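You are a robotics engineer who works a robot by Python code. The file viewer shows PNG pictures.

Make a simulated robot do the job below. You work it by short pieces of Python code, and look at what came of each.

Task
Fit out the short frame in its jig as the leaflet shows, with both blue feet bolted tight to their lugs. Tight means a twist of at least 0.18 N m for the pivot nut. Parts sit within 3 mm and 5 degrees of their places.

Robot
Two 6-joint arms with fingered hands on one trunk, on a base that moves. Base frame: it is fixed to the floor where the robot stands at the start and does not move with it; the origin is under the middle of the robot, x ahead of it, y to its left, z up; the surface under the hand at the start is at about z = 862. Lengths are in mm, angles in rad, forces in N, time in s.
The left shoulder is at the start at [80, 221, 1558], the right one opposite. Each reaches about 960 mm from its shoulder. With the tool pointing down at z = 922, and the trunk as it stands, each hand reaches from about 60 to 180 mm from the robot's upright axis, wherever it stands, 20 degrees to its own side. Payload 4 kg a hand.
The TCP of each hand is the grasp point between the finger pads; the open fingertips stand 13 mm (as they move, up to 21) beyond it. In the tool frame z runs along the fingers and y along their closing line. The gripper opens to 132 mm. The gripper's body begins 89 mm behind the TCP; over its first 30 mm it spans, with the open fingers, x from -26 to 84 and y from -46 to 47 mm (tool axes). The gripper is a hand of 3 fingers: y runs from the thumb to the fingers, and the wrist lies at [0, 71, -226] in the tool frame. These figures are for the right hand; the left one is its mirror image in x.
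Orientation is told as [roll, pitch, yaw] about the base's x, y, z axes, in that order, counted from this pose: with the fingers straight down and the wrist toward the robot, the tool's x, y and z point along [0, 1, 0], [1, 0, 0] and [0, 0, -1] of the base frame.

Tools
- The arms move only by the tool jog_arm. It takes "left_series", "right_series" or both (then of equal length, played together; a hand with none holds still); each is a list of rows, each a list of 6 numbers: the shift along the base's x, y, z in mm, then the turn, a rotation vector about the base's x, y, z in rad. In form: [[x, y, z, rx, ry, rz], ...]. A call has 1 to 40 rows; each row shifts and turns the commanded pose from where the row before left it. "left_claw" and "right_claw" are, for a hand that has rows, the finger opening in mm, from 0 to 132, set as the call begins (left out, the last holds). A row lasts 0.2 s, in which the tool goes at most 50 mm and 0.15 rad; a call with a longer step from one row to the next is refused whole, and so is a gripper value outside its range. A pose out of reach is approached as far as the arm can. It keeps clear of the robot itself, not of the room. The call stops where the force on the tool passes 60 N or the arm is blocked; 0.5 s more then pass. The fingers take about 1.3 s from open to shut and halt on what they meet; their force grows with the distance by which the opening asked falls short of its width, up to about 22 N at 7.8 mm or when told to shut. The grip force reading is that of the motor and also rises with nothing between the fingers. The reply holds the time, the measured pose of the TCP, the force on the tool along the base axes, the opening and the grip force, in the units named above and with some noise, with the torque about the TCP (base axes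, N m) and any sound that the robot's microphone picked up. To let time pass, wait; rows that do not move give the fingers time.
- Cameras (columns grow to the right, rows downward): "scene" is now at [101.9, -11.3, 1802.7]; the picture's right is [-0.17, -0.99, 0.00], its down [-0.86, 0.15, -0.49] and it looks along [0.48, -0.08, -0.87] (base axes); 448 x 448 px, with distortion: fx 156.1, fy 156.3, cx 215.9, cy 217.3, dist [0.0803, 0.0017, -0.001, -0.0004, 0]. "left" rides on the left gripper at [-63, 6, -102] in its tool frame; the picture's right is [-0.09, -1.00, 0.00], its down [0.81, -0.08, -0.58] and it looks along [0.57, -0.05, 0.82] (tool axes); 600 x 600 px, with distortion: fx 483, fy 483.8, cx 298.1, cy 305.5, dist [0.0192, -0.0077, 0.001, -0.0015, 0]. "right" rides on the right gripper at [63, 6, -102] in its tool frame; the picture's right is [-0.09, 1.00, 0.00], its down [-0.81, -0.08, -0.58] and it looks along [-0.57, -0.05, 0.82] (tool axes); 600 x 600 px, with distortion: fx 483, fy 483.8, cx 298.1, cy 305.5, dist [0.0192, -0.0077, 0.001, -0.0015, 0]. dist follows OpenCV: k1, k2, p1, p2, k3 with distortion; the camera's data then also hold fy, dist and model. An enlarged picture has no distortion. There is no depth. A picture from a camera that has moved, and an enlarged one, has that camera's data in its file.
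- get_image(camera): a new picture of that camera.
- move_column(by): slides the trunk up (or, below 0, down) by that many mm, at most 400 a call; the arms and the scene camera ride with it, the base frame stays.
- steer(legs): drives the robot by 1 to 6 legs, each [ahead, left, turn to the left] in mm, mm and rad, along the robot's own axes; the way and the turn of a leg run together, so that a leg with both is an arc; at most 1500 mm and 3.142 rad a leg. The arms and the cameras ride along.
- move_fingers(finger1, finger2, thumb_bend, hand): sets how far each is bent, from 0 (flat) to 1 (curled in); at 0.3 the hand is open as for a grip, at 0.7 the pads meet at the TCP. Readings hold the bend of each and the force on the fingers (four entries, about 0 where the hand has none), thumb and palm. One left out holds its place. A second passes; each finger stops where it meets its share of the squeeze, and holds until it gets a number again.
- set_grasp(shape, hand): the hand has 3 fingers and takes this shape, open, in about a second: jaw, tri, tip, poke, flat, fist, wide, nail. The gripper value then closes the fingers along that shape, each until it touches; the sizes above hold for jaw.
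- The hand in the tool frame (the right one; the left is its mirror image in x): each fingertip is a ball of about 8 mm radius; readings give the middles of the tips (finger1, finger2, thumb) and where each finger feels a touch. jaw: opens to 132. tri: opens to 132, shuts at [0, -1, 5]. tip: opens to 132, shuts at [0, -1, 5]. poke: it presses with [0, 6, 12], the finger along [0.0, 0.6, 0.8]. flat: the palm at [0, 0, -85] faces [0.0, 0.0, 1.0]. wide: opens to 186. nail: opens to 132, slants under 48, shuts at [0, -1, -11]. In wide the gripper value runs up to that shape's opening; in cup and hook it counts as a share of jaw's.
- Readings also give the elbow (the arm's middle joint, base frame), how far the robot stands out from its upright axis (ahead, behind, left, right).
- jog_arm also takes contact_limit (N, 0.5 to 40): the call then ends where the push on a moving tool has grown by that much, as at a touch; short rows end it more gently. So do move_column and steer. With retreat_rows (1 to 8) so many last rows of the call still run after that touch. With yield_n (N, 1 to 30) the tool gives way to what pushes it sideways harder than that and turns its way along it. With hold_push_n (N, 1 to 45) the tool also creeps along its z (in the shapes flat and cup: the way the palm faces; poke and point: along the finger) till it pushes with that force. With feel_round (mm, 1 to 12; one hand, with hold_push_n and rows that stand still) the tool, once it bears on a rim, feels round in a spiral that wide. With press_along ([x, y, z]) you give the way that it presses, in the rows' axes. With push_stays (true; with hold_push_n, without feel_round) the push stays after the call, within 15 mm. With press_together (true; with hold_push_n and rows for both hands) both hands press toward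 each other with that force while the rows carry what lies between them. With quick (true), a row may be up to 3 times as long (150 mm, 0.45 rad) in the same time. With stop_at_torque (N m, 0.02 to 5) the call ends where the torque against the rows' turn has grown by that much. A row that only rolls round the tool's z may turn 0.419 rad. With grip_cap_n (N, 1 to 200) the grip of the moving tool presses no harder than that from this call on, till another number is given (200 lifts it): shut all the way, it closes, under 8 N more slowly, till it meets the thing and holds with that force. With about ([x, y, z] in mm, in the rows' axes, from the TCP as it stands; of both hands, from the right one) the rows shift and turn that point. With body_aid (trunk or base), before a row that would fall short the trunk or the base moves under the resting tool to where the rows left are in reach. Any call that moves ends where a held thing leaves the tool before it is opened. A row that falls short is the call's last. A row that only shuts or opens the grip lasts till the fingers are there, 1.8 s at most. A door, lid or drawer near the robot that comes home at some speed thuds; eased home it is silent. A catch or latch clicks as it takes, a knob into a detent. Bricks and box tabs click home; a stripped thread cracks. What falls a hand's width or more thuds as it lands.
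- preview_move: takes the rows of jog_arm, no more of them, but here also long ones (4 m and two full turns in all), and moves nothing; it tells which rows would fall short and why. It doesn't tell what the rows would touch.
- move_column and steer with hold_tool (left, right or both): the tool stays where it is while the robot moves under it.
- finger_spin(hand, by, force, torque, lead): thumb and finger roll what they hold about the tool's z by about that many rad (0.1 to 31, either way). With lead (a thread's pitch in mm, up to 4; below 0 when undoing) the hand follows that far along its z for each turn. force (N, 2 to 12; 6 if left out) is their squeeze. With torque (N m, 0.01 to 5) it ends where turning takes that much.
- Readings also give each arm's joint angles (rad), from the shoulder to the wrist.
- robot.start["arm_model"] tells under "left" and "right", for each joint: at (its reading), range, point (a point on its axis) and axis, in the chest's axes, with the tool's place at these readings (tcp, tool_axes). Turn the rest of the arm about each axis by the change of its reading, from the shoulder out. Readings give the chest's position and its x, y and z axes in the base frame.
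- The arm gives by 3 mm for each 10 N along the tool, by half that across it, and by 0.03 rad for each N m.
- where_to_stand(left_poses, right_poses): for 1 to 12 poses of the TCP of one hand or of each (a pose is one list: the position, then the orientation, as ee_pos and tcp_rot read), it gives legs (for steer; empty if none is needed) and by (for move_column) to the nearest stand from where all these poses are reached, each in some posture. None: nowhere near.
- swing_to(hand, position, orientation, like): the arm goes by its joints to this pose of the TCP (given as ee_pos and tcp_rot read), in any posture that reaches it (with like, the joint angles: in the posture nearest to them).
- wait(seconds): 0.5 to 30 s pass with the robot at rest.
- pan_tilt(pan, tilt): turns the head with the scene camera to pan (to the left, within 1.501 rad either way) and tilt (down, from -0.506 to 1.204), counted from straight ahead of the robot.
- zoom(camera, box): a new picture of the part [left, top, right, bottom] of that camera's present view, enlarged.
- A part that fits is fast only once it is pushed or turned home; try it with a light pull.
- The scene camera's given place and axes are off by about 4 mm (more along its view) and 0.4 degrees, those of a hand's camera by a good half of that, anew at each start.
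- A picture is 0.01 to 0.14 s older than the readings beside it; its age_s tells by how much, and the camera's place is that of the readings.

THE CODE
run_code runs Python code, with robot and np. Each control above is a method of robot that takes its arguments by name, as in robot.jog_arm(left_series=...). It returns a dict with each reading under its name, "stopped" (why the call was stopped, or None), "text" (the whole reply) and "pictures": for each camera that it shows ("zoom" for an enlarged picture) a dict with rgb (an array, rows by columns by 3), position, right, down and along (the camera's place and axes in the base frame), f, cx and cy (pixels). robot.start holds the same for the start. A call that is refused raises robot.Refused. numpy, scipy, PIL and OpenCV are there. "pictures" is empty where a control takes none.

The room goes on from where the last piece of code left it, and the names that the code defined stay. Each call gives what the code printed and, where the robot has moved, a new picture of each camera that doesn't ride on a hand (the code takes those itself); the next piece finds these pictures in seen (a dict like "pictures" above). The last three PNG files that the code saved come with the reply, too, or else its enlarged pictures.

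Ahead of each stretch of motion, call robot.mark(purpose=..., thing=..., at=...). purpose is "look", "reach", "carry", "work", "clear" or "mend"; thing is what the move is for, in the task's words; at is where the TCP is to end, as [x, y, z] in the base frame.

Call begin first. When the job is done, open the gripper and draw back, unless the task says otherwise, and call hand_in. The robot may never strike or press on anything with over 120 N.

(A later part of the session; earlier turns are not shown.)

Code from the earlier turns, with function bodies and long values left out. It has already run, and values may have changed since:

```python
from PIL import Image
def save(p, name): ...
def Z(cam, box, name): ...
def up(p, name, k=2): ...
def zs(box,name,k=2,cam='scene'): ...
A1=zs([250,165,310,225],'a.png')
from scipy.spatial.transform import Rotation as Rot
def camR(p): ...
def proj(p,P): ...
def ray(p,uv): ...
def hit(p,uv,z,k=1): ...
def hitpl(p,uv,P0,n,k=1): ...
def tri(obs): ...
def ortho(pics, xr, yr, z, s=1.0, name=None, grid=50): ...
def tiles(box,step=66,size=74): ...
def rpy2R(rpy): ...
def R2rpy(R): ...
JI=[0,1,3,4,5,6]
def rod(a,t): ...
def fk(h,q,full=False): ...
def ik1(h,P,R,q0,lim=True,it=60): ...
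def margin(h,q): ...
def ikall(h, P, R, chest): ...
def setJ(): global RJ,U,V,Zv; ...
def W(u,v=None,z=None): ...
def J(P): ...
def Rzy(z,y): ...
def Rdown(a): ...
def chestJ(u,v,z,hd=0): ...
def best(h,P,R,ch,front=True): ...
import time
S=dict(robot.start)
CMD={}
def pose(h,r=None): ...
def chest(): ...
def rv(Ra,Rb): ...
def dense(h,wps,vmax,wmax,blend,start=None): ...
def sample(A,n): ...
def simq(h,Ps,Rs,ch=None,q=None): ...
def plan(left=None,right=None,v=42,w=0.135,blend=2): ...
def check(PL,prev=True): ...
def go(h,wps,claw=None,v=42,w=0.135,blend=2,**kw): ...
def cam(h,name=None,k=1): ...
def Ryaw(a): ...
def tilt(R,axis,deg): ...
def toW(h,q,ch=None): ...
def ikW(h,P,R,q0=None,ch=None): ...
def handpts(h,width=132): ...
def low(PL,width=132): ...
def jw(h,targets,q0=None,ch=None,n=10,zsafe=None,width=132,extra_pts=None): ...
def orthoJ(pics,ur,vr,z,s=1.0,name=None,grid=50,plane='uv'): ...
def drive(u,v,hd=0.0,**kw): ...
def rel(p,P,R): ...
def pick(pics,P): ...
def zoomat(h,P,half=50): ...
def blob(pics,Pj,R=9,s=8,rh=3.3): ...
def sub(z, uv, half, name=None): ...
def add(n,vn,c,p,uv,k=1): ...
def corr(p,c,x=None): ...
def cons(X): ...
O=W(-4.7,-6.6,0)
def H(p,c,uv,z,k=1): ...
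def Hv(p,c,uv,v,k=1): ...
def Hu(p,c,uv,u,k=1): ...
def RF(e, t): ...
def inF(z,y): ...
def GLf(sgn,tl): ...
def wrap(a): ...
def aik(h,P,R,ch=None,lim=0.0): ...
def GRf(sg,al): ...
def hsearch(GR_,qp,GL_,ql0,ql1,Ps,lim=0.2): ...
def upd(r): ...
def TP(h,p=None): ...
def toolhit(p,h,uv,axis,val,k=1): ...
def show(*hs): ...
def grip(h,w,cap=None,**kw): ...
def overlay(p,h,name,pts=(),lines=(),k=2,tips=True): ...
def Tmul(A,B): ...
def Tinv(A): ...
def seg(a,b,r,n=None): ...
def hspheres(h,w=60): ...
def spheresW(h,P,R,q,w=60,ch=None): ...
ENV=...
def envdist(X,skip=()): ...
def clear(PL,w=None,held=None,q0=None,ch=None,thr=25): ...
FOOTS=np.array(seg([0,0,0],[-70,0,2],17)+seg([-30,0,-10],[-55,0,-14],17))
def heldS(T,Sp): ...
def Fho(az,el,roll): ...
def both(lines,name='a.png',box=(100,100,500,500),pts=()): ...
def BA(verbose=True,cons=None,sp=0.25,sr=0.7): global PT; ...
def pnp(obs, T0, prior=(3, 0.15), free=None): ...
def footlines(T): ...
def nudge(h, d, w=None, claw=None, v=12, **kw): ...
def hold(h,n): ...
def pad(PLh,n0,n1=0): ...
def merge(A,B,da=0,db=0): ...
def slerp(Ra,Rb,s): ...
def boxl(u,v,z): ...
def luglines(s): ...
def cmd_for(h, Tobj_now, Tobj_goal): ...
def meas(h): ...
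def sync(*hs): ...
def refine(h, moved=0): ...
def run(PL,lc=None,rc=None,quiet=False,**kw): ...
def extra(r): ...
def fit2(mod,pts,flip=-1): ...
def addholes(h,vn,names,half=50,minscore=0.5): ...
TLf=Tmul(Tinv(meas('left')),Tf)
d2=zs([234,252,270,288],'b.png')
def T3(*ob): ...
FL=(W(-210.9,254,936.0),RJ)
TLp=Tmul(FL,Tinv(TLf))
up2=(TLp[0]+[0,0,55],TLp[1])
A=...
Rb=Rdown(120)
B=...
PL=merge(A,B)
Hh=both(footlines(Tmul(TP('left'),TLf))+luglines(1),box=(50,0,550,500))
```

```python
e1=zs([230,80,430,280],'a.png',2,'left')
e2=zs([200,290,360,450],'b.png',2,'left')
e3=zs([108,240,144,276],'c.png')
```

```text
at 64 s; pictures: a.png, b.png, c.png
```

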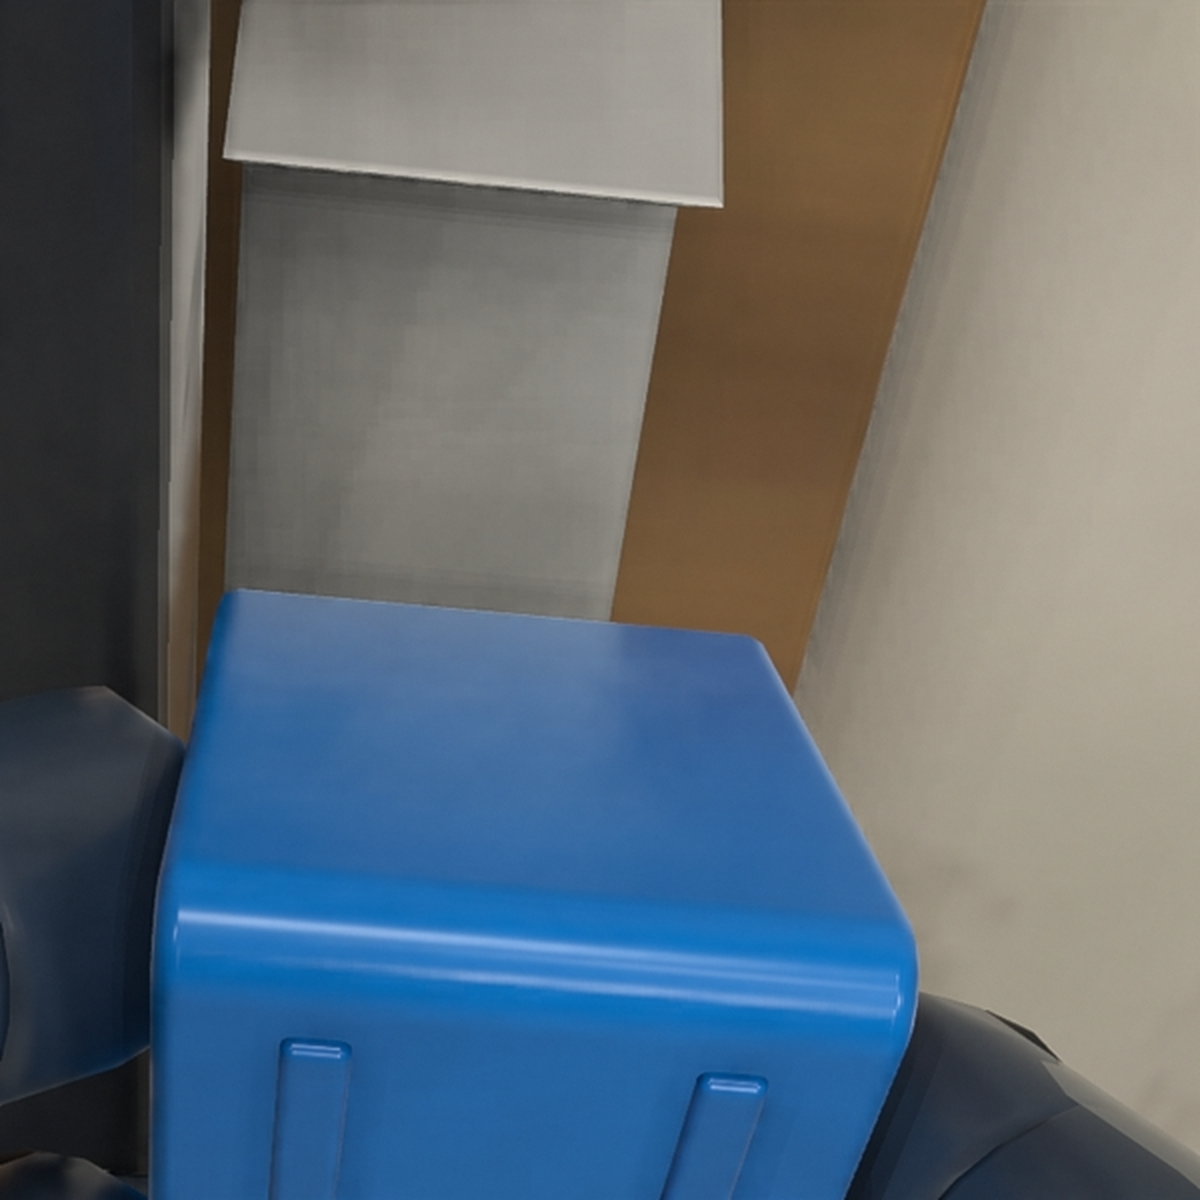

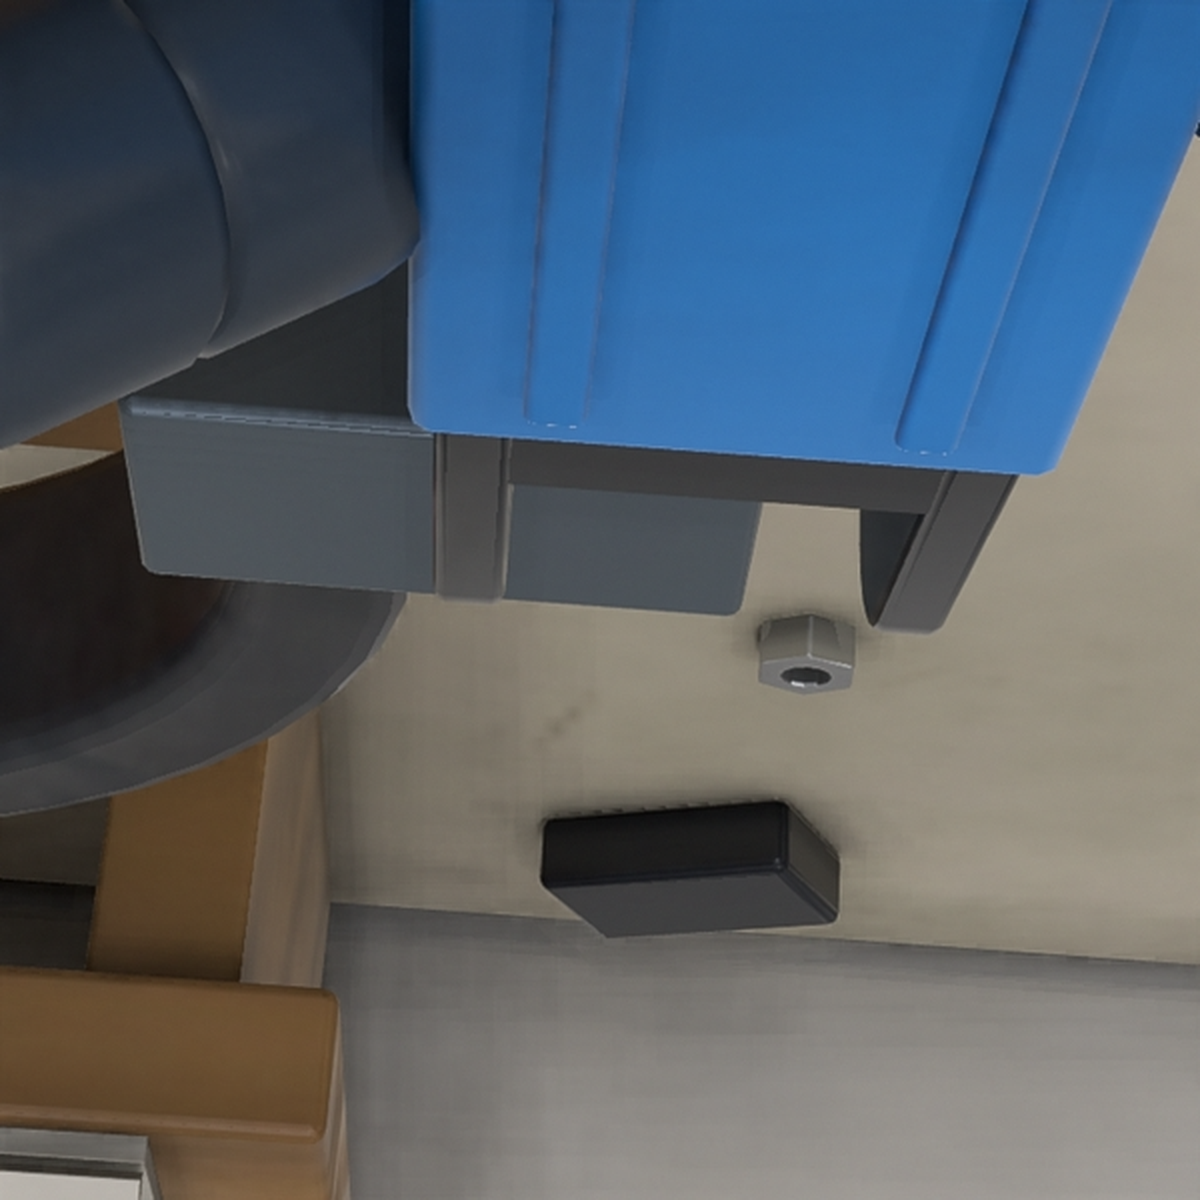

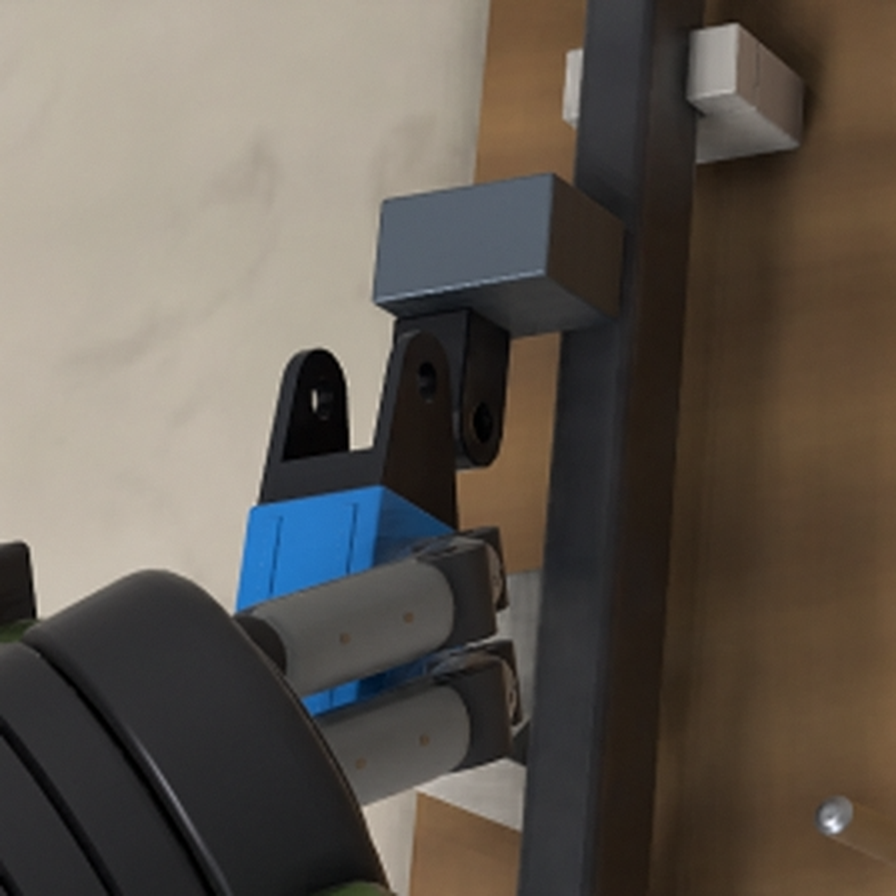

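```python
TJ=pnp([(e1,'left',(223,159),(-281.0,242,925.6)),(e1,'left',(723,208),(-281.0,266,925.6)),(e2,'left',(119,400),(-187,225.3,956.7)),(e2,'left',(145,571),(-164,225.3,956.7)),(e2,'left',(738,615),(-164,261.4,956.7))],(O,RJ),prior=(2,0.0005))
Tf=pnp([(e1,'left',(226,588),(-56.5,-13.3,-26.8)),(e1,'left',(762,636),(-56.5,13.3,-26.8)),(e2,'left',(409,429),(-26.6,-13.3,14.5)),(e2,'left',(1055,476),(-26.6,13.3,14.5)),(e2,'left',(510,486),(-17.2,-9,12.3)),(e2,'left',(922,514),(-17.2,9,12.3)),
   (e1,'left',(153,950),lambda x:(-82+x[0],-13.3,12+x[1])),(e1,'left',(917,1010),lambda x:(-82+x[0],13.3,12+x[1]))],Tmul(TP('left'),TLf),prior=(2,0.05),free=[0,0.])
rel_=Tmul(Tinv(TJ),Tf); print('foot in jig',rel_[0],Rot.from_matrix(rel_[1]).as_rotvec()*57.3)
print('head: lug hole',Hv(e3,'scene',(482,423),246.3,2),'ear holes',Hv(e3,'scene',(428,382),rel_[0][1]-12.5,2),'box',H(e3,'scene',(373,301),956.7,2),H(e3,'scene',(546,273),956.7,2))
```

```text
pnp res [0.1  0.3  0.36 0.21 0.38] shift [ 0.04 -0.34 -0.73] rot [-0.   -0.    0.02] []
pnp res [0.11 0.17 0.03 0.12 0.1  0.07 0.12 0.12] shift [ 0.18  1.06 -1.92] rot [-0.08 -0.5  -0.06] [-0.08  4.04]
foot in jig [-209.65  256.65  965.29] [-0.14 -0.46 -0.17]
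head: lug hole [-208.96  246.3   932.04] ear holes [-208.47  244.15  961.33] box [-186.32  259.76  956.7 ] [-186.45  223.44  956.7 ]
at 64 s; pictures: none, as the robot has not moved
```

```python
Pc,Rc=CMD['left']; Rn=Rot.from_rotvec(RJ@np.radians([0.1,0.4,0.15])).as_matrix()@Rc
g1=(Pc+RJ@[-1.2,-2.6,-3],Rn); g2=(Pc+RJ@[-1.2,-2.6,-32.0],Rn)
r=go('left',[g1,g2],v=4,blend=0,contact_limit=3); time.sleep(0.4)
e2=robot.zoom(camera='left',box=[200,250,420,470])['pictures']['zoom']; e3=robot.zoom(camera='scene',box=[112,244,140,272])['pictures']['zoom']
I=Image.new('RGB',(1200,600)); I.paste(Image.fromarray(e2['rgb']),(0,0)); I.paste(Image.fromarray(e3['rgb']).resize((600,600),Image.LANCZOS),(600,0)); I.save('a.png')
```

```text
left J [-269.25  252.59  944.61] err [0.19 0.22 0.49] rot err [-0.07  0.07 -0.21] F [ 1.2  -0.11  1.5 ] T [ 0.03 -0.04 -0.03] w 24.6 g 18.6 [9.2, 8.0, 0.0, 0.0, 17.4, 0.0] q [ 0.62 -0.43  1.96 -0.47 -0.86 -1.84]
 t 66.2 stopped: None
at 66 s; pictures: scene, a.png
```

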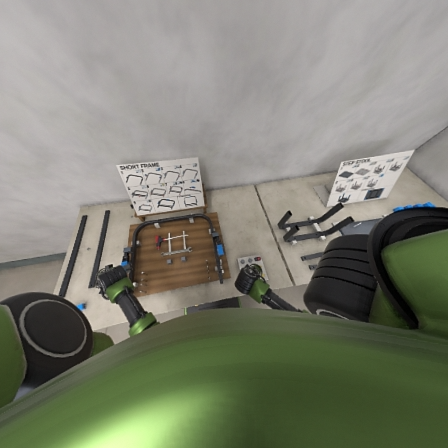

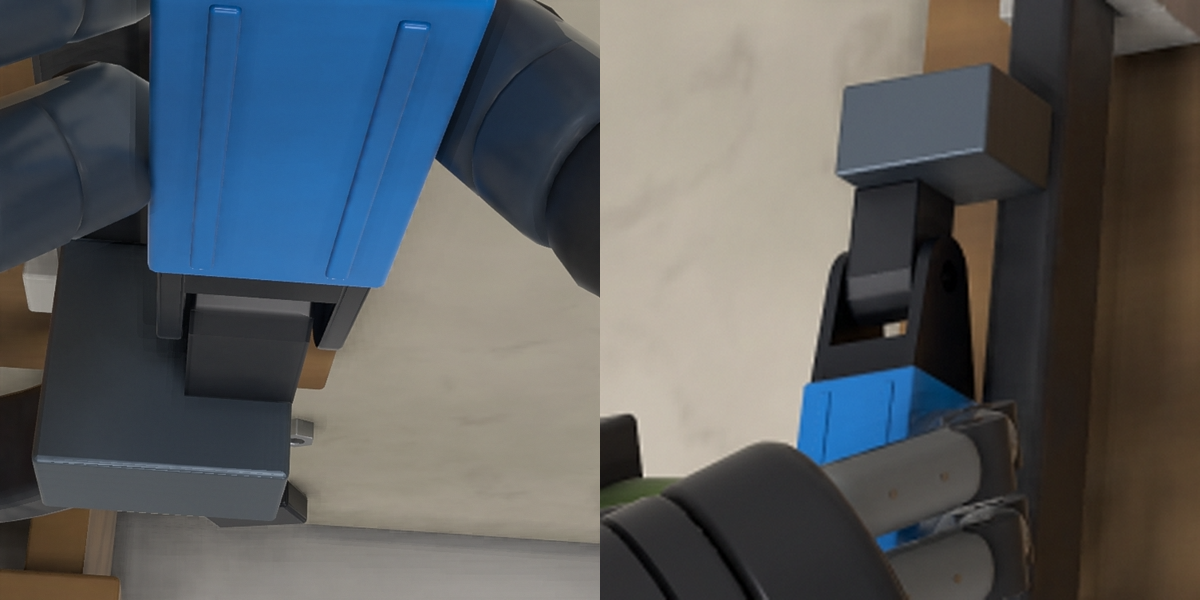

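```python
robot.mark(purpose='clear',thing='second blue foot',at=(CMD['left'][0]+RJ@[-15,0,60]).tolist())
grip('left',44)
r=go('left',[(CMD['left'][0]+RJ@[-15,0,60],None)],v=22); time.sleep(0.3)
e3=robot.zoom(camera='scene',box=[110,246,138,274])['pictures']['zoom']; up(e3,'a.png',1)
f1=zs([240,160,360,280],'b.png',2,'right')
f2=zs([100,110,200,210],'c.png',1,'right')
```

```text
left J [-269.84  252.42  944.09] err [-0.62 -0.08 -0.44] rot err [-0.04  0.13 -0.09] F [-0.26  0.86  0.3 ] T [ 0.02 -0.01  0.03] w 44.4 g 0.1 [0.1, 0.1, 0.1, 0.0, 0.1, 0.0] q [ 0.62 -0.43  1.96 -0.47 -0.86 -1.84]
 t 67.7 stopped: None
   > left_mean force: [0.21, 0.27, 0.3]
   > right_mean force: [0.08, 0.06, 0.28]
   tips [[-11.7, 28.8, 4.8], [11.1, 29.8, 4.3], [-0.2, -30.9, 4.3]]
left J [-275.71  252.38  970.42] err [  8.51  -0.13 -34.11] rot err [-0.03  0.16  0.03] F [0.07 0.39 0.4 ] T [ 0.01 -0.02 -0.03] w 44.5 g 0.0 [0.0, 0.0, 0.0, 0.0, 0.0, 0.0] q [ 0.64 -0.45  2.05 -0.43 -0.91 -1.9 ]
 t 68.6 stopped: None
   > left hand out of reach, approached as far as the arm can: row 3 (row 3: the arm would meet the robot's body; short by 14.0 mm and 0.0 rad)
at 69 s; pictures: scene, a.png, b.png, c.png
```

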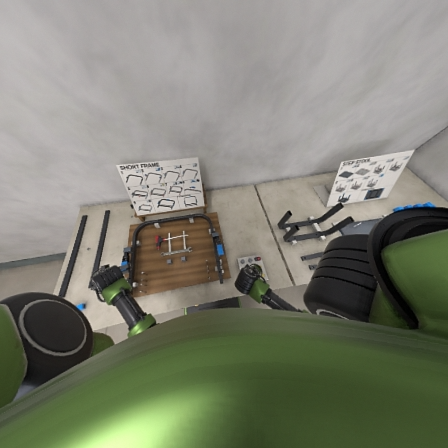

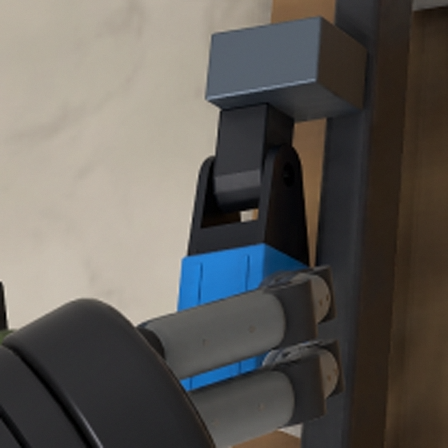

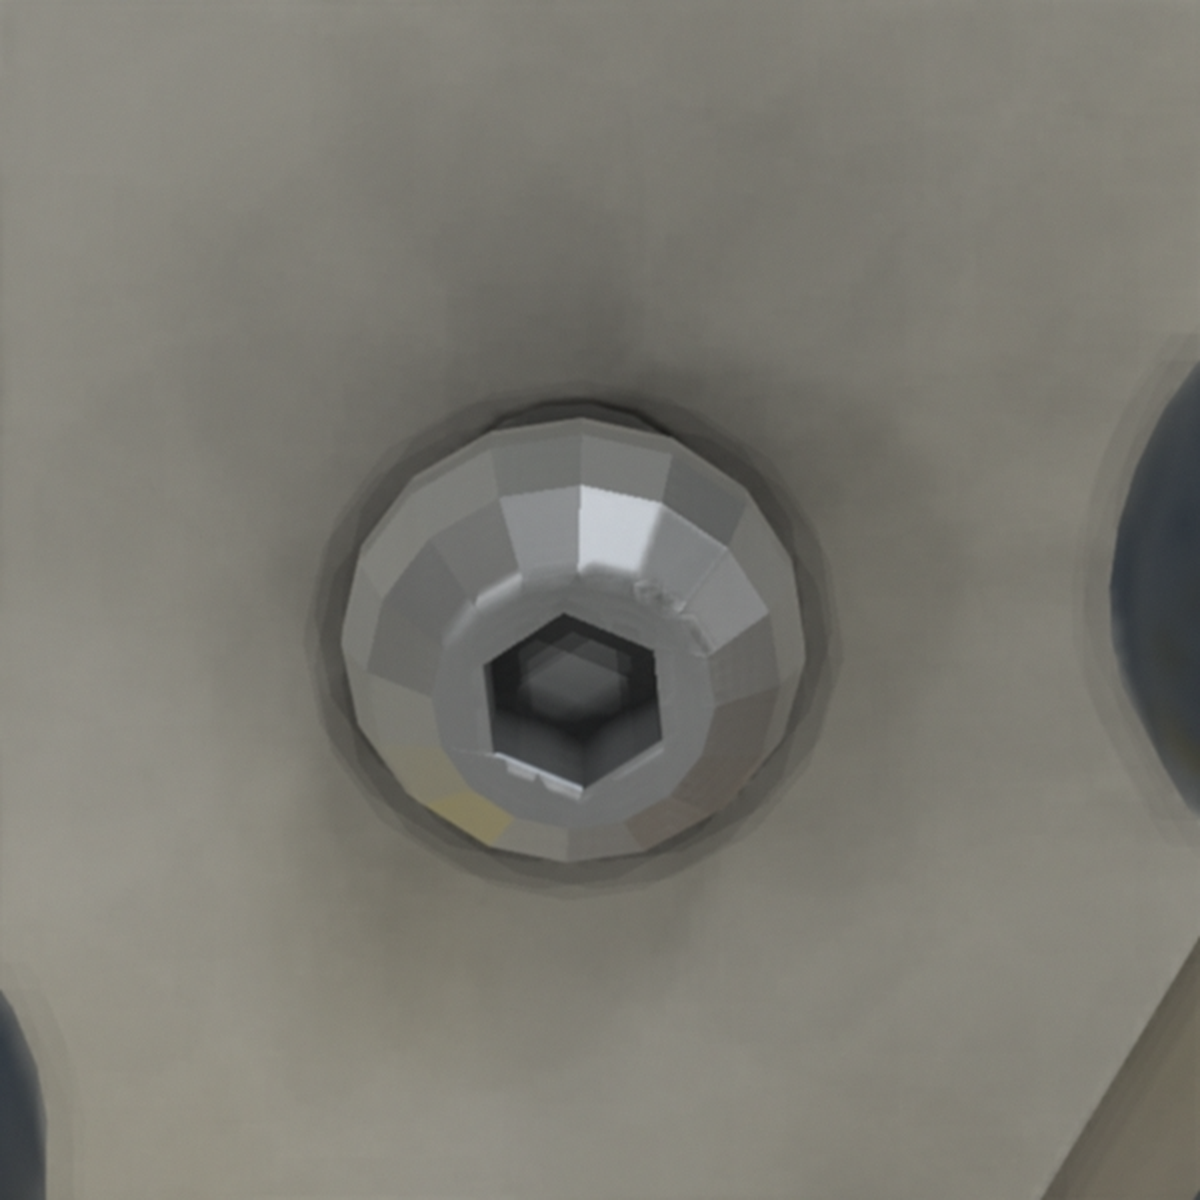

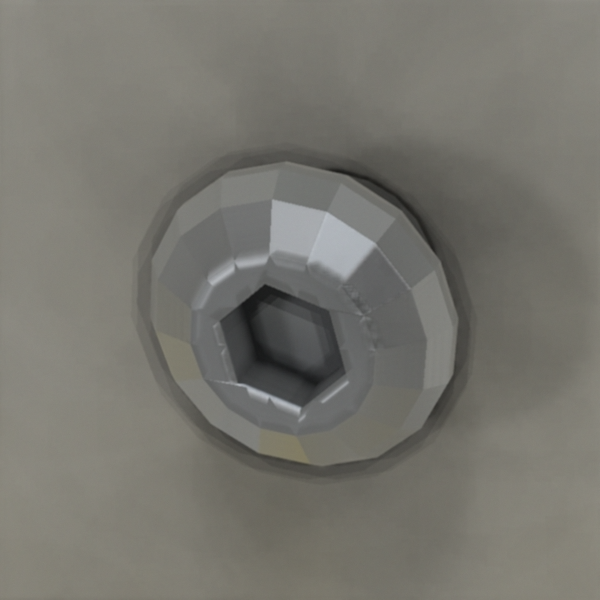

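```python
sync('left')
_run=run
def run(PL,lc=None,rc=None,quiet=False,force=False,**kw):
    n=len(next(iter(PL.values()))[0])
    if not force and n<=40:
        t=robot.preview_move(**{h+'_series':PL[h][0] for h in PL})['text']
        if not t.startswith('every row'): print('NOT RUN:',t); raise RuntimeError('preview')
    r=_run(PL,lc=lc,rc=rc,quiet=quiet,**kw)
    if 'out of reach' in r['text']: print('SHORT'); sync(*PL)
    return r
print('bolt1',T3((A1,'scene',(541,770),2),(d2,'scene',(328,650),2),(f1,'right',(573,704),2)),'bolt2',T3((A1,'scene',(625,741),2),(d2,'scene',(525,611),2),(f2,'right',(281,346),1)))
for z in(878,880): print(z,[H(f1,'right',uv,z,2) for uv in[(342,640),(805,650),(580,418),(570,862)]])
robot.mark(purpose='reach',thing='bolt',at=W(-427.5,-375.8,872).tolist())
r=upd(robot.set_grasp(shape='nail',hand='right')); print(S['right_fingertips'])
r=go('right',[(W(-427.5,-375.8,900),Rb)],claw=24,v=2.5,blend=0); time.sleep(0.5); print(S['right_fingertips'],S['right_bend'])
g1=robot.zoom(camera='right',box=[100,100,500,500])['pictures']['zoom']; overlay(g1,'right','a.png');
```

```text
bolt1 (array([-427.22, -376.14,  885.58]), [0.49, 0.61, 0.75]) bolt2 (array([-426.74, -421.36,  884.39]), [0.39, 0.36, 0.72])
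878 [array([-422.11, -382.4 ,  878.  ]), array([-427.79, -369.17,  878.  ]), array([-431.86, -378.72,  878.  ]), array([-417.99, -372.73,  878.  ])]
880 [array([-423.03, -382.7 ,  880.  ]), array([-428.62, -369.66,  880.  ]), array([-432.63, -379.08,  880.  ]), array([-418.97, -373.18,  880.  ])]
[[12.6, 71.8, 6.2], [-12.2, 72.1, 6.6], [0.0, -72.8, 4.9]]
right J [-427.58 -375.5   898.93] err [-0.08  0.3  -1.07] rot err [-0.1  -0.05  0.09] F [-0.16  0.23 -0.4 ] T [-0.    0.03  0.02] w 28.5 g 7.2 [0.1, 0.1, 0.0, 0.0, 0.1, 0.0] q [-0.73 -0.71  2.02 -0.69 -1.5  -1.26]
 t 71.2 stopped: None
[[11.3, 21.3, -11.4], [-13.0, 23.7, -10.4], [-0.1, -23.0, -12.0]] [0.66, 0.66, 0.48]
at 71 s; pictures: scene, a.png
```

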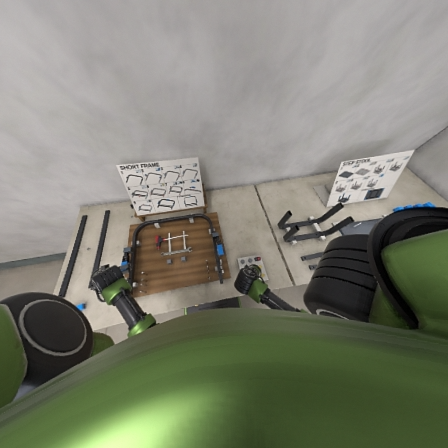

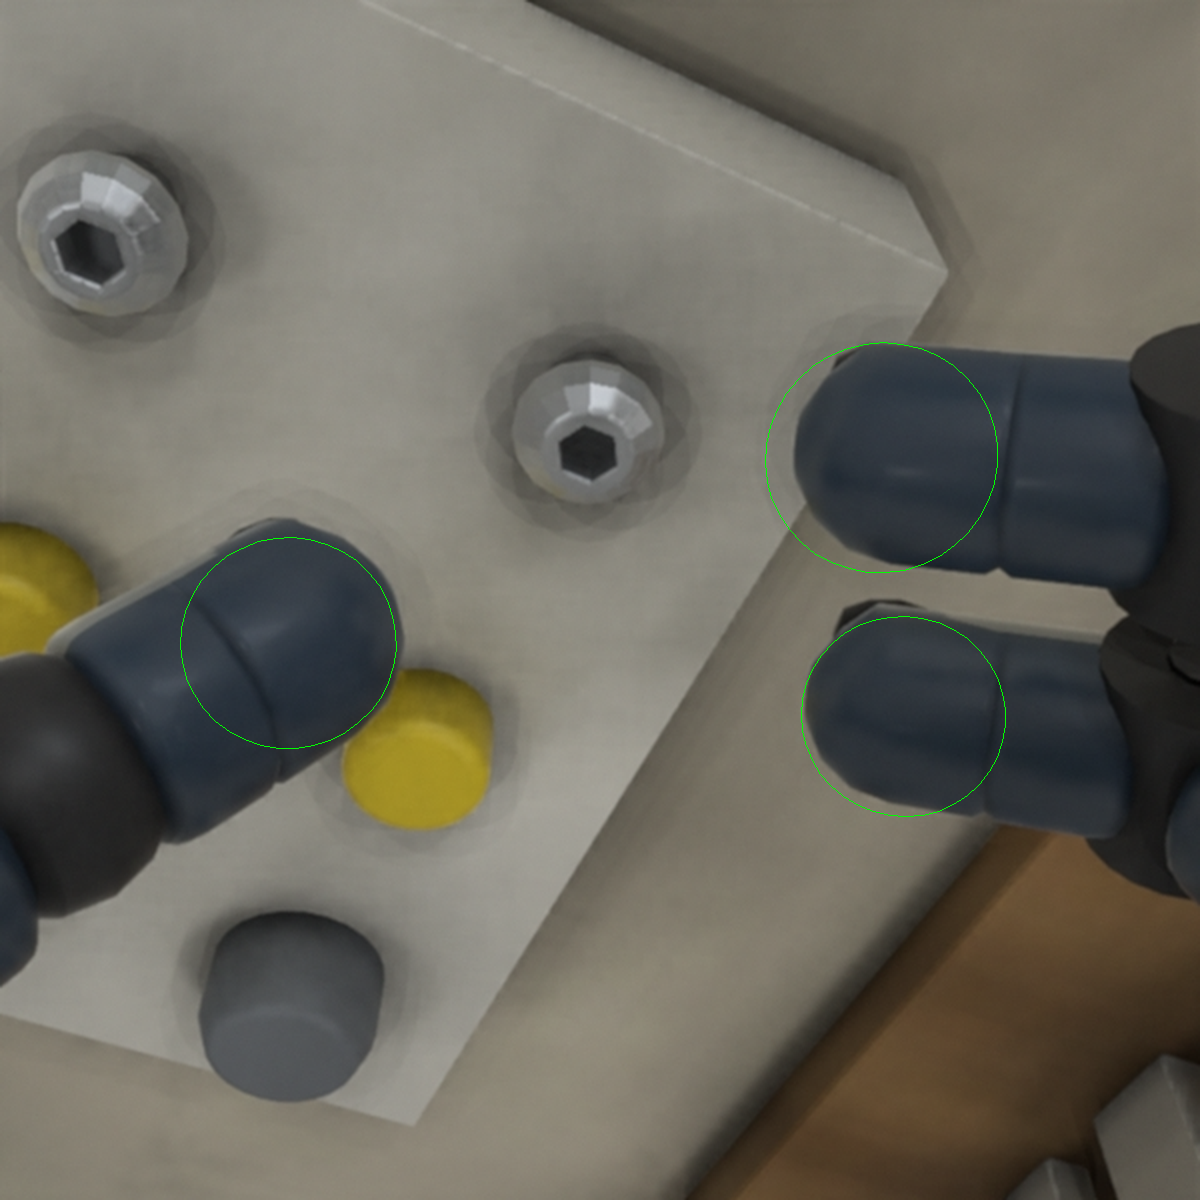

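```python
g2=robot.zoom(camera='right',box=[100,100,500,500])['pictures']['zoom']; print(np.abs(g2['rgb'].astype(float)-g1['rgb']).mean())
Hr=Hh['right']; kk=800/600
print('tray corner',T3((g1,'right',(948,271),2),(A1,'scene',(500,843),2),(d2,'scene',(238,797),2),(Hr,'right',(570,276),kk)))
print('tray far corner',T3((g1,'right',(415,1126),2),(A1,'scene',(356,596),2),(Hr,'right',(308,714),kk)))
print('bolt1',T3((A1,'scene',(541,770),2),(d2,'scene',(328,650),2),(f1,'right',(573,704),2),(g1,'right',(588,453),2)))
print('bolt2',T3((A1,'scene',(625,741),2),(d2,'scene',(525,611),2),(f2,'right',(281,346),1),(g1,'right',(89,252),2)))
print('table by tray foot',T3((g1,'right',(905,184),2),(A1,'scene',(487,852),2),(Hr,'right',(552,237),kk)))
for z in(880,881): print(z,[H(g1,'right',uv,z,2) for uv in[(513,430),(664,437),(593,359),(586,504)]])
print(J(g1['position']),J(CMD['right'][0]))
```

```text
5.949182407407408
tray corner (array([-450.6 , -350.09,  869.95]), [0.82, 2.31, 1.54, 0.35])
tray far corner (array([-313.72, -351.4 ,  874.62]), [0.86, 0.77, 0.26])
bolt1 (array([-427.31, -376.06,  885.64]), [0.43, 0.53, 0.86, 0.28])
bolt2 (array([-426.83, -421.17,  884.59]), [0.36, 0.27, 0.8, 0.32])
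table by tray foot (array([-450.23, -351.73,  853.19]), [2.84, 4.99, 2.15])
880 [array([-424.03, -381.94,  880.  ]), array([-429.22, -368.93,  880.  ]), array([-433.61, -378.2 ,  880.  ]), array([-419.63, -372.5 ,  880.  ])]
881 [array([-424.53, -382.1 ,  881.  ]), array([-429.68, -369.2 ,  881.  ]), array([-434.04, -378.4 ,  881.  ]), array([-420.17, -372.75,  881.  ])]
[-485.91 -402.01 1001.5 ] [-427.61 -375.67  899.48]
at 71 s; pictures: 292_zoom.png
```

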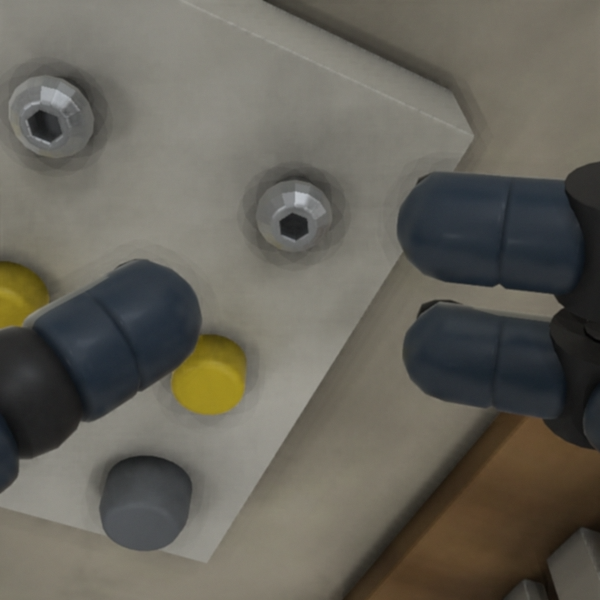

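```python
Pb=W(-427.2,-375.7,880.5)
tgt=Pb-Rb@[0,3,-11]
r=go('right',[(tgt+[0,0,8],Rb),(tgt,Rb)],v=4,blend=0,contact_limit=2); time.sleep(0.3); print(S['right_fingertips'])
g1=robot.zoom(camera='right',box=[180,190,420,430])['pictures']['zoom']; overlay(g1,'right','a.png');
```

```text
right J [-423.79 -378.55  872.64] err [ 0.35  1.1  -0.38] rot err [ 0.02 -0.02 -0.05] F [-0.14  0.33  0.4 ] T [ 0.02 -0.02  0.03] w 23.3 g 0.1 [0.0, 0.0, 0.1, 0.0, 0.8, 0.1] q [-0.69 -0.68  1.93 -0.7  -1.43 -1.24]
 t 73.5 stopped: stopped in row 8 (right hand): the force on the tool changed by as much as was asked; the commanded pose now lies on the row's line, as far along as the tool got
   > stopped in row 8 (right hand): the force on the tool changed by as much as was asked; the commanded pose now lies on the row's line, as far along as the tool got
[[12.1, 20.7, -10.4], [-12.1, 20.5, -10.8], [-0.4, -21.5, -11.4]]
at 73 s; pictures: scene, a.png
```

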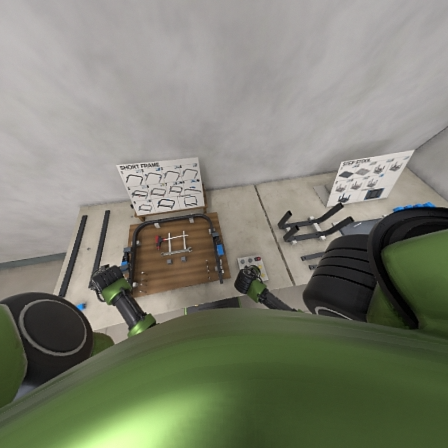

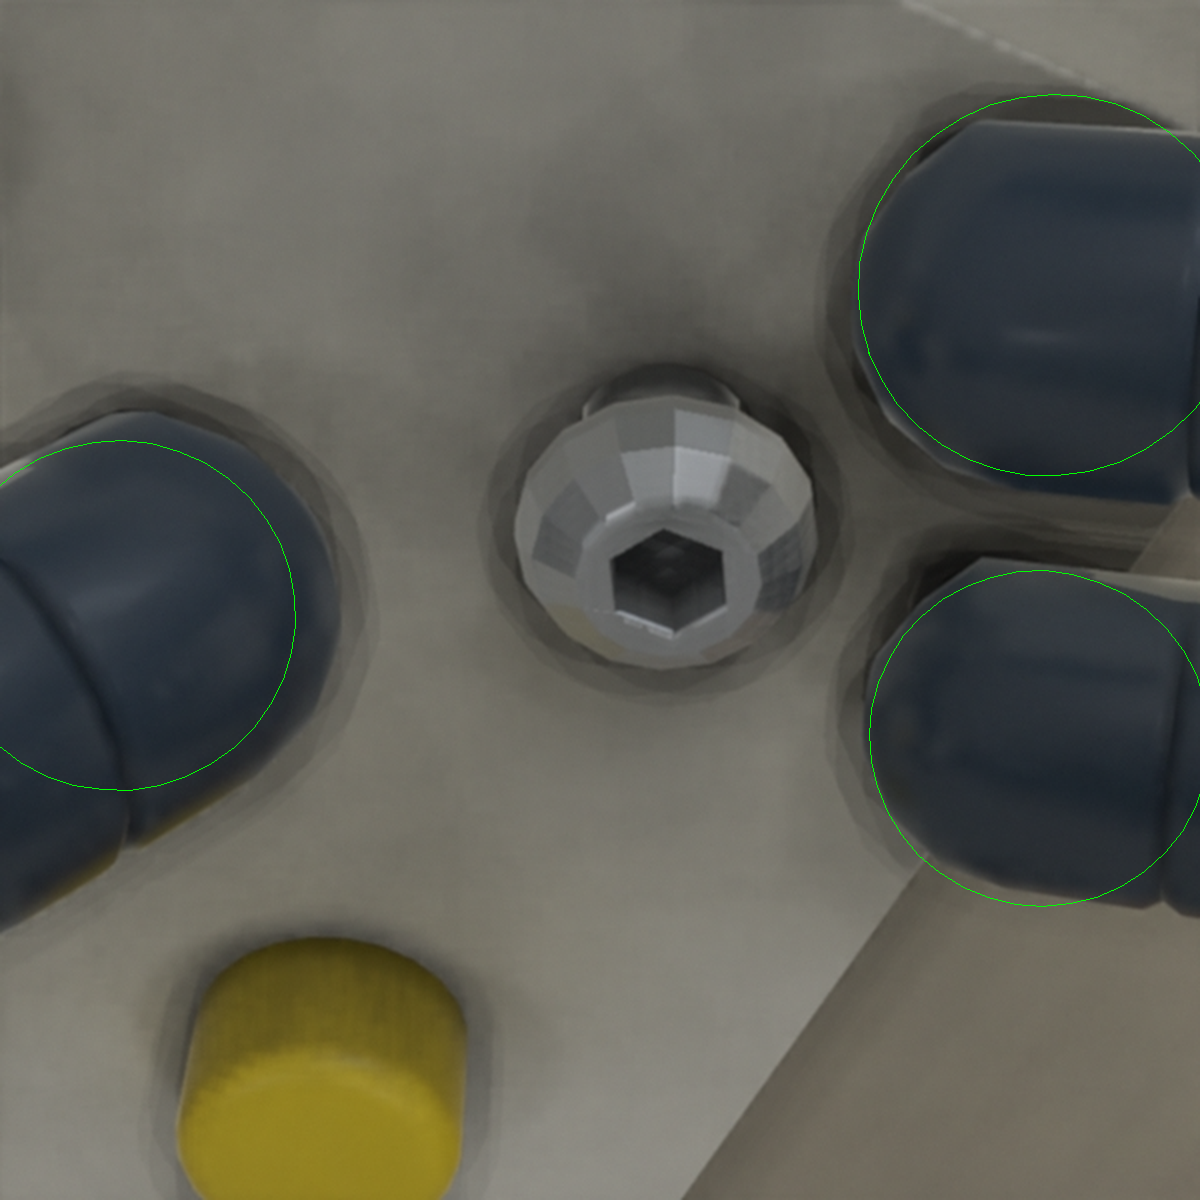

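```python
P,R=TP('right',g1)
for z in(884.5,885.5): print(z,R.T@(W(H(g1,'right',(668,581),z,2))-P))
print(T3((f1,'right',(573,704),2),(g2,'right',(588,453),2),(g1,'right',(668,581),2),(A1,'scene',(541,770),2)))
print('rim',[R.T@(W(H(g1,'right',uv,881,2))-P) for uv in[(514,525),(818,545)]])
r=grip('right',0,cap=6); time.sleep(0.3); print(S.get('right_touch'))
g1=robot.zoom(camera='right',box=[180,190,420,430])['pictures']['zoom']; overlay(g1,'right','a.png',k=1);
```

```text
884.5 [ -0.51   3.62 -11.87]
885.5 [  0.2    3.65 -12.87]
(array([-427.33, -376.15,  886.4 ]), [0.68, 0.57, 0.84, 0.66])
rim [array([ 0.82, -3.3 , -8.35]), array([-1.6 , 10.61, -8.39])]
right J [-423.89 -378.75  872.36] err [ 0.25  0.91 -0.67] rot err [ 0.05  0.   -0.04] F [-0.48  0.19  0.3 ] T [ 0.    0.02 -0.01] w 2.6 g 4.3 [2.0, 1.8, 0.0, 0.0, 3.4, 0.1] q [-0.69 -0.68  1.93 -0.7  -1.43 -1.24]
 t 74.9 stopped: None
   > left_mean force: [0.11, 0.07, -0.21]
   > right_mean force: [0.19, -0.28, 1.07]
   tips [[11.8, 8.0, -10.5], [-12.9, 8.3, -10.8], [-0.3, -10.6, -11.7]]
[[7.6, 5.0, -10.2], [-6.4, 6.1, -10.0], [0.6, -2.1, -9.9]]
at 75 s; pictures: scene, a.png
```

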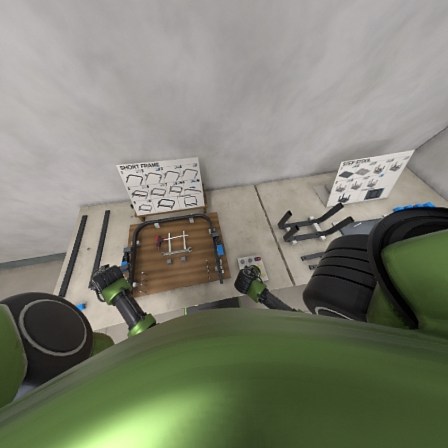

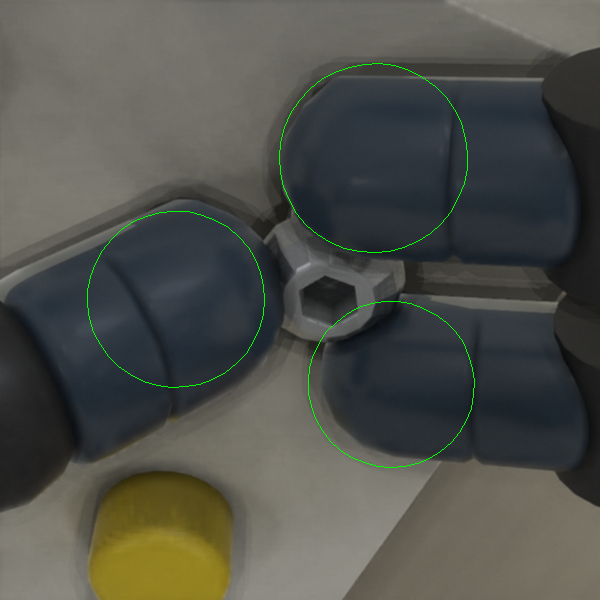

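```python
robot.mark(purpose='carry',thing='bolt',at=W(-211,-262,936.4).tolist())
r=go('right',[(CMD['right'][0]+[0,0,42],None)],v=7,blend=1,grip_cap_n=9); time.sleep(0.3); print(S.get('right_touch'),S['right_fingertips'])
g1=robot.zoom(camera='right',box=[180,130,420,370])['pictures']['zoom']; overlay(g1,'right','a.png',k=2);
```

```text
right J [-424.57 -379.76  915.15] err [-0.43 -0.1   0.13] rot err [0.12 0.53 0.17] F [ 0.59 -0.1   0.3 ] T [ 0.01 -0.01 -0.01] w 0.0 g 5.1 [6.0, 4.1, 0.0, 0.0, 2.0, 0.0] q [-0.68 -0.72  2.08 -0.69 -1.51 -1.32]
 t 76.9 stopped: None
[[7.1, 3.1, -6.3], [-6.8, 3.2, -6.6], [0.4, -0.1, -9.1]] [[11.6, 5.5, -10.5], [-11.7, 6.4, -10.5], [-0.2, -7.2, -14.2]]
at 77 s; pictures: scene, a.png
```

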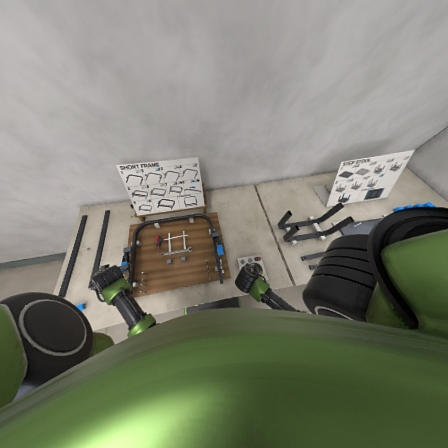

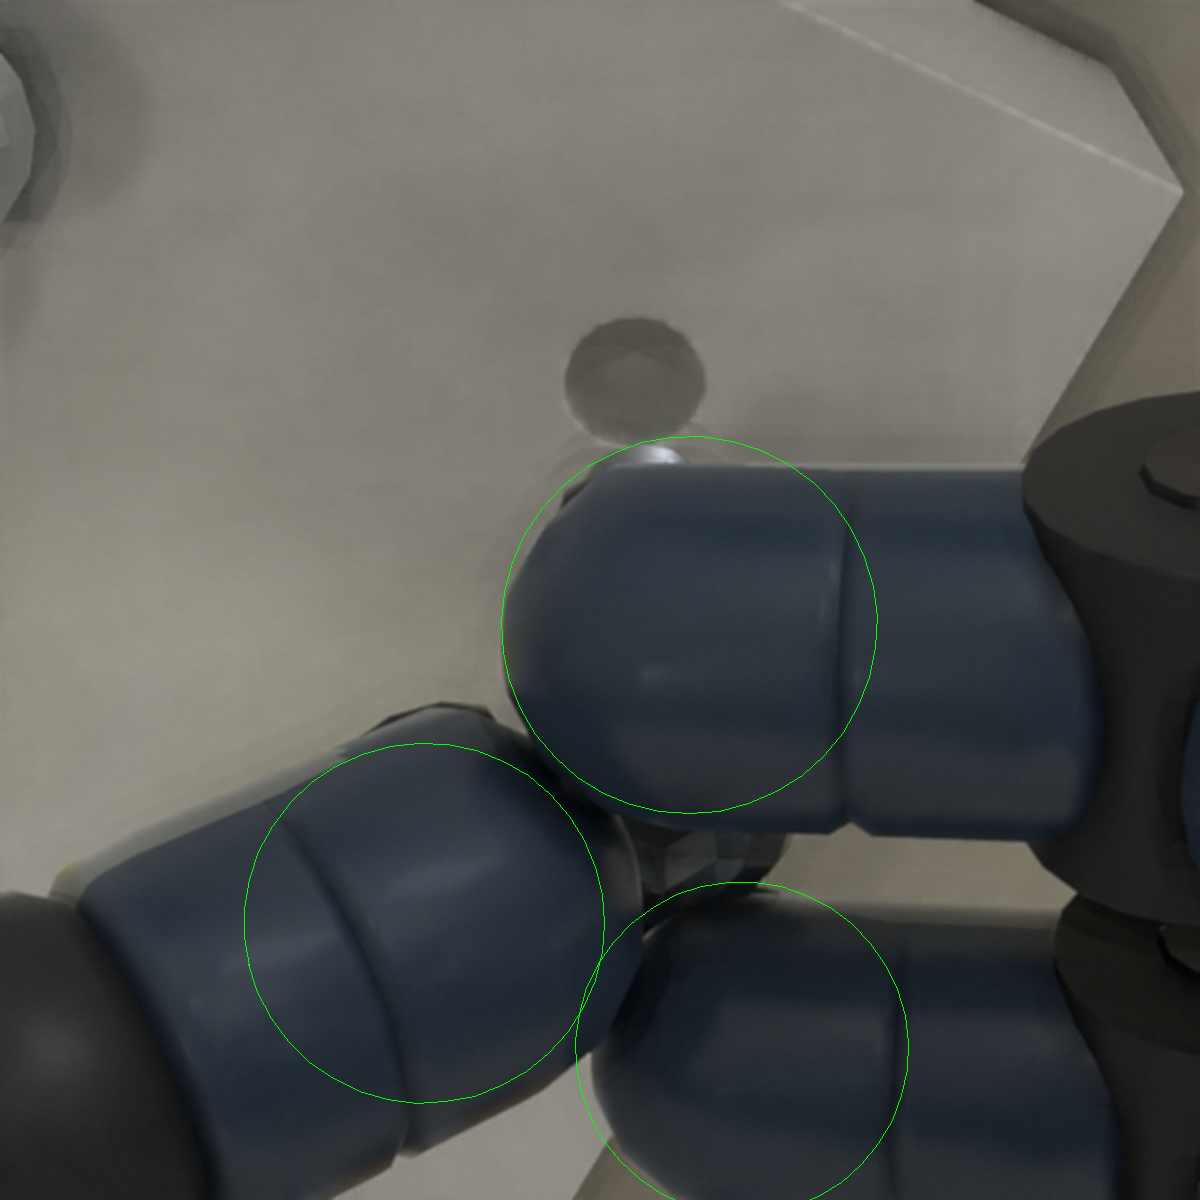

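```python
print('tip edge in tool',[toolhit(g1,'right',(652,446),0,x,2) for x in(2,4,6)])
print('head rim',[toolhit(g1,'right',(785,840),2,z,2) for z in(-6,-4)])
print('hole',[H(g1,'right',(636,381),z,2) for z in(872,874)])
h1=zoomat('scene',W(-427,-376,915),14); up(h1,'a.png',2)
h2=zs([270,240,370,340],'b.png',1,'right')
print(S['right_finger forces'],S['right_bend'])
```

```text
tip edge in tool [array([ 2.  ,  4.04, 28.03]), array([ 4.  ,  4.1 , 23.77]), array([ 6.  ,  4.16, 19.51])]
head rim [array([-2.9 ,  9.22, -6.  ]), array([-4.28,  9.29, -4.  ])]
hole [array([-426.02, -376.77,  872.  ]), array([-426.78, -377.17,  874.  ])]
[6.0, 4.1, 0.0, 0.0, 2.0, 0.0] [0.76, 0.75, 0.59]
at 77 s; pictures: a.png, b.png
```

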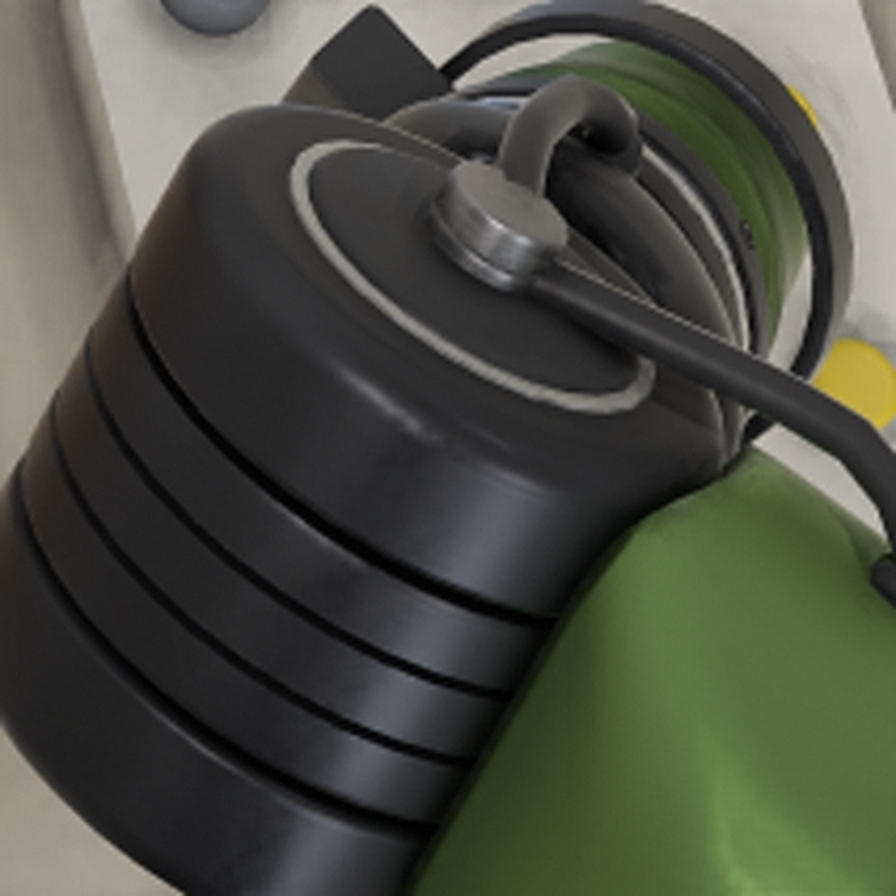

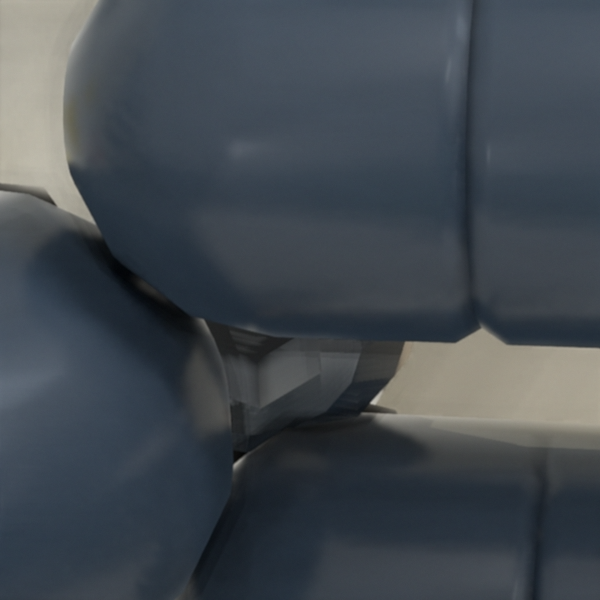

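```python
r=upd(robot.wait(seconds=1.0)); print(S['right_finger forces'],S.get('right_touch'),S['right_fingertips'])
g2=robot.zoom(camera='right',box=[260,190,380,310])['pictures']['zoom']
I=Image.new('RGB',(1200,600)); I.paste(Image.fromarray(g1['rgb']).crop((200,150,500,450)).resize((600,600),Image.LANCZOS),(0,0)); I.paste(Image.fromarray(g2['rgb']),(600,0)); I.save('a.png')
```

```text
[6.2, 4.3, 0.0, 0.1, 2.3, 0.0] [[7.0, 2.9, -6.3], [-7.3, 3.3, -6.9], [-0.1, -0.6, -8.7]] [[11.6, 5.5, -10.5], [-11.7, 6.4, -10.5], [-0.2, -7.2, -14.2]]
at 78 s; pictures: scene, a.png
```

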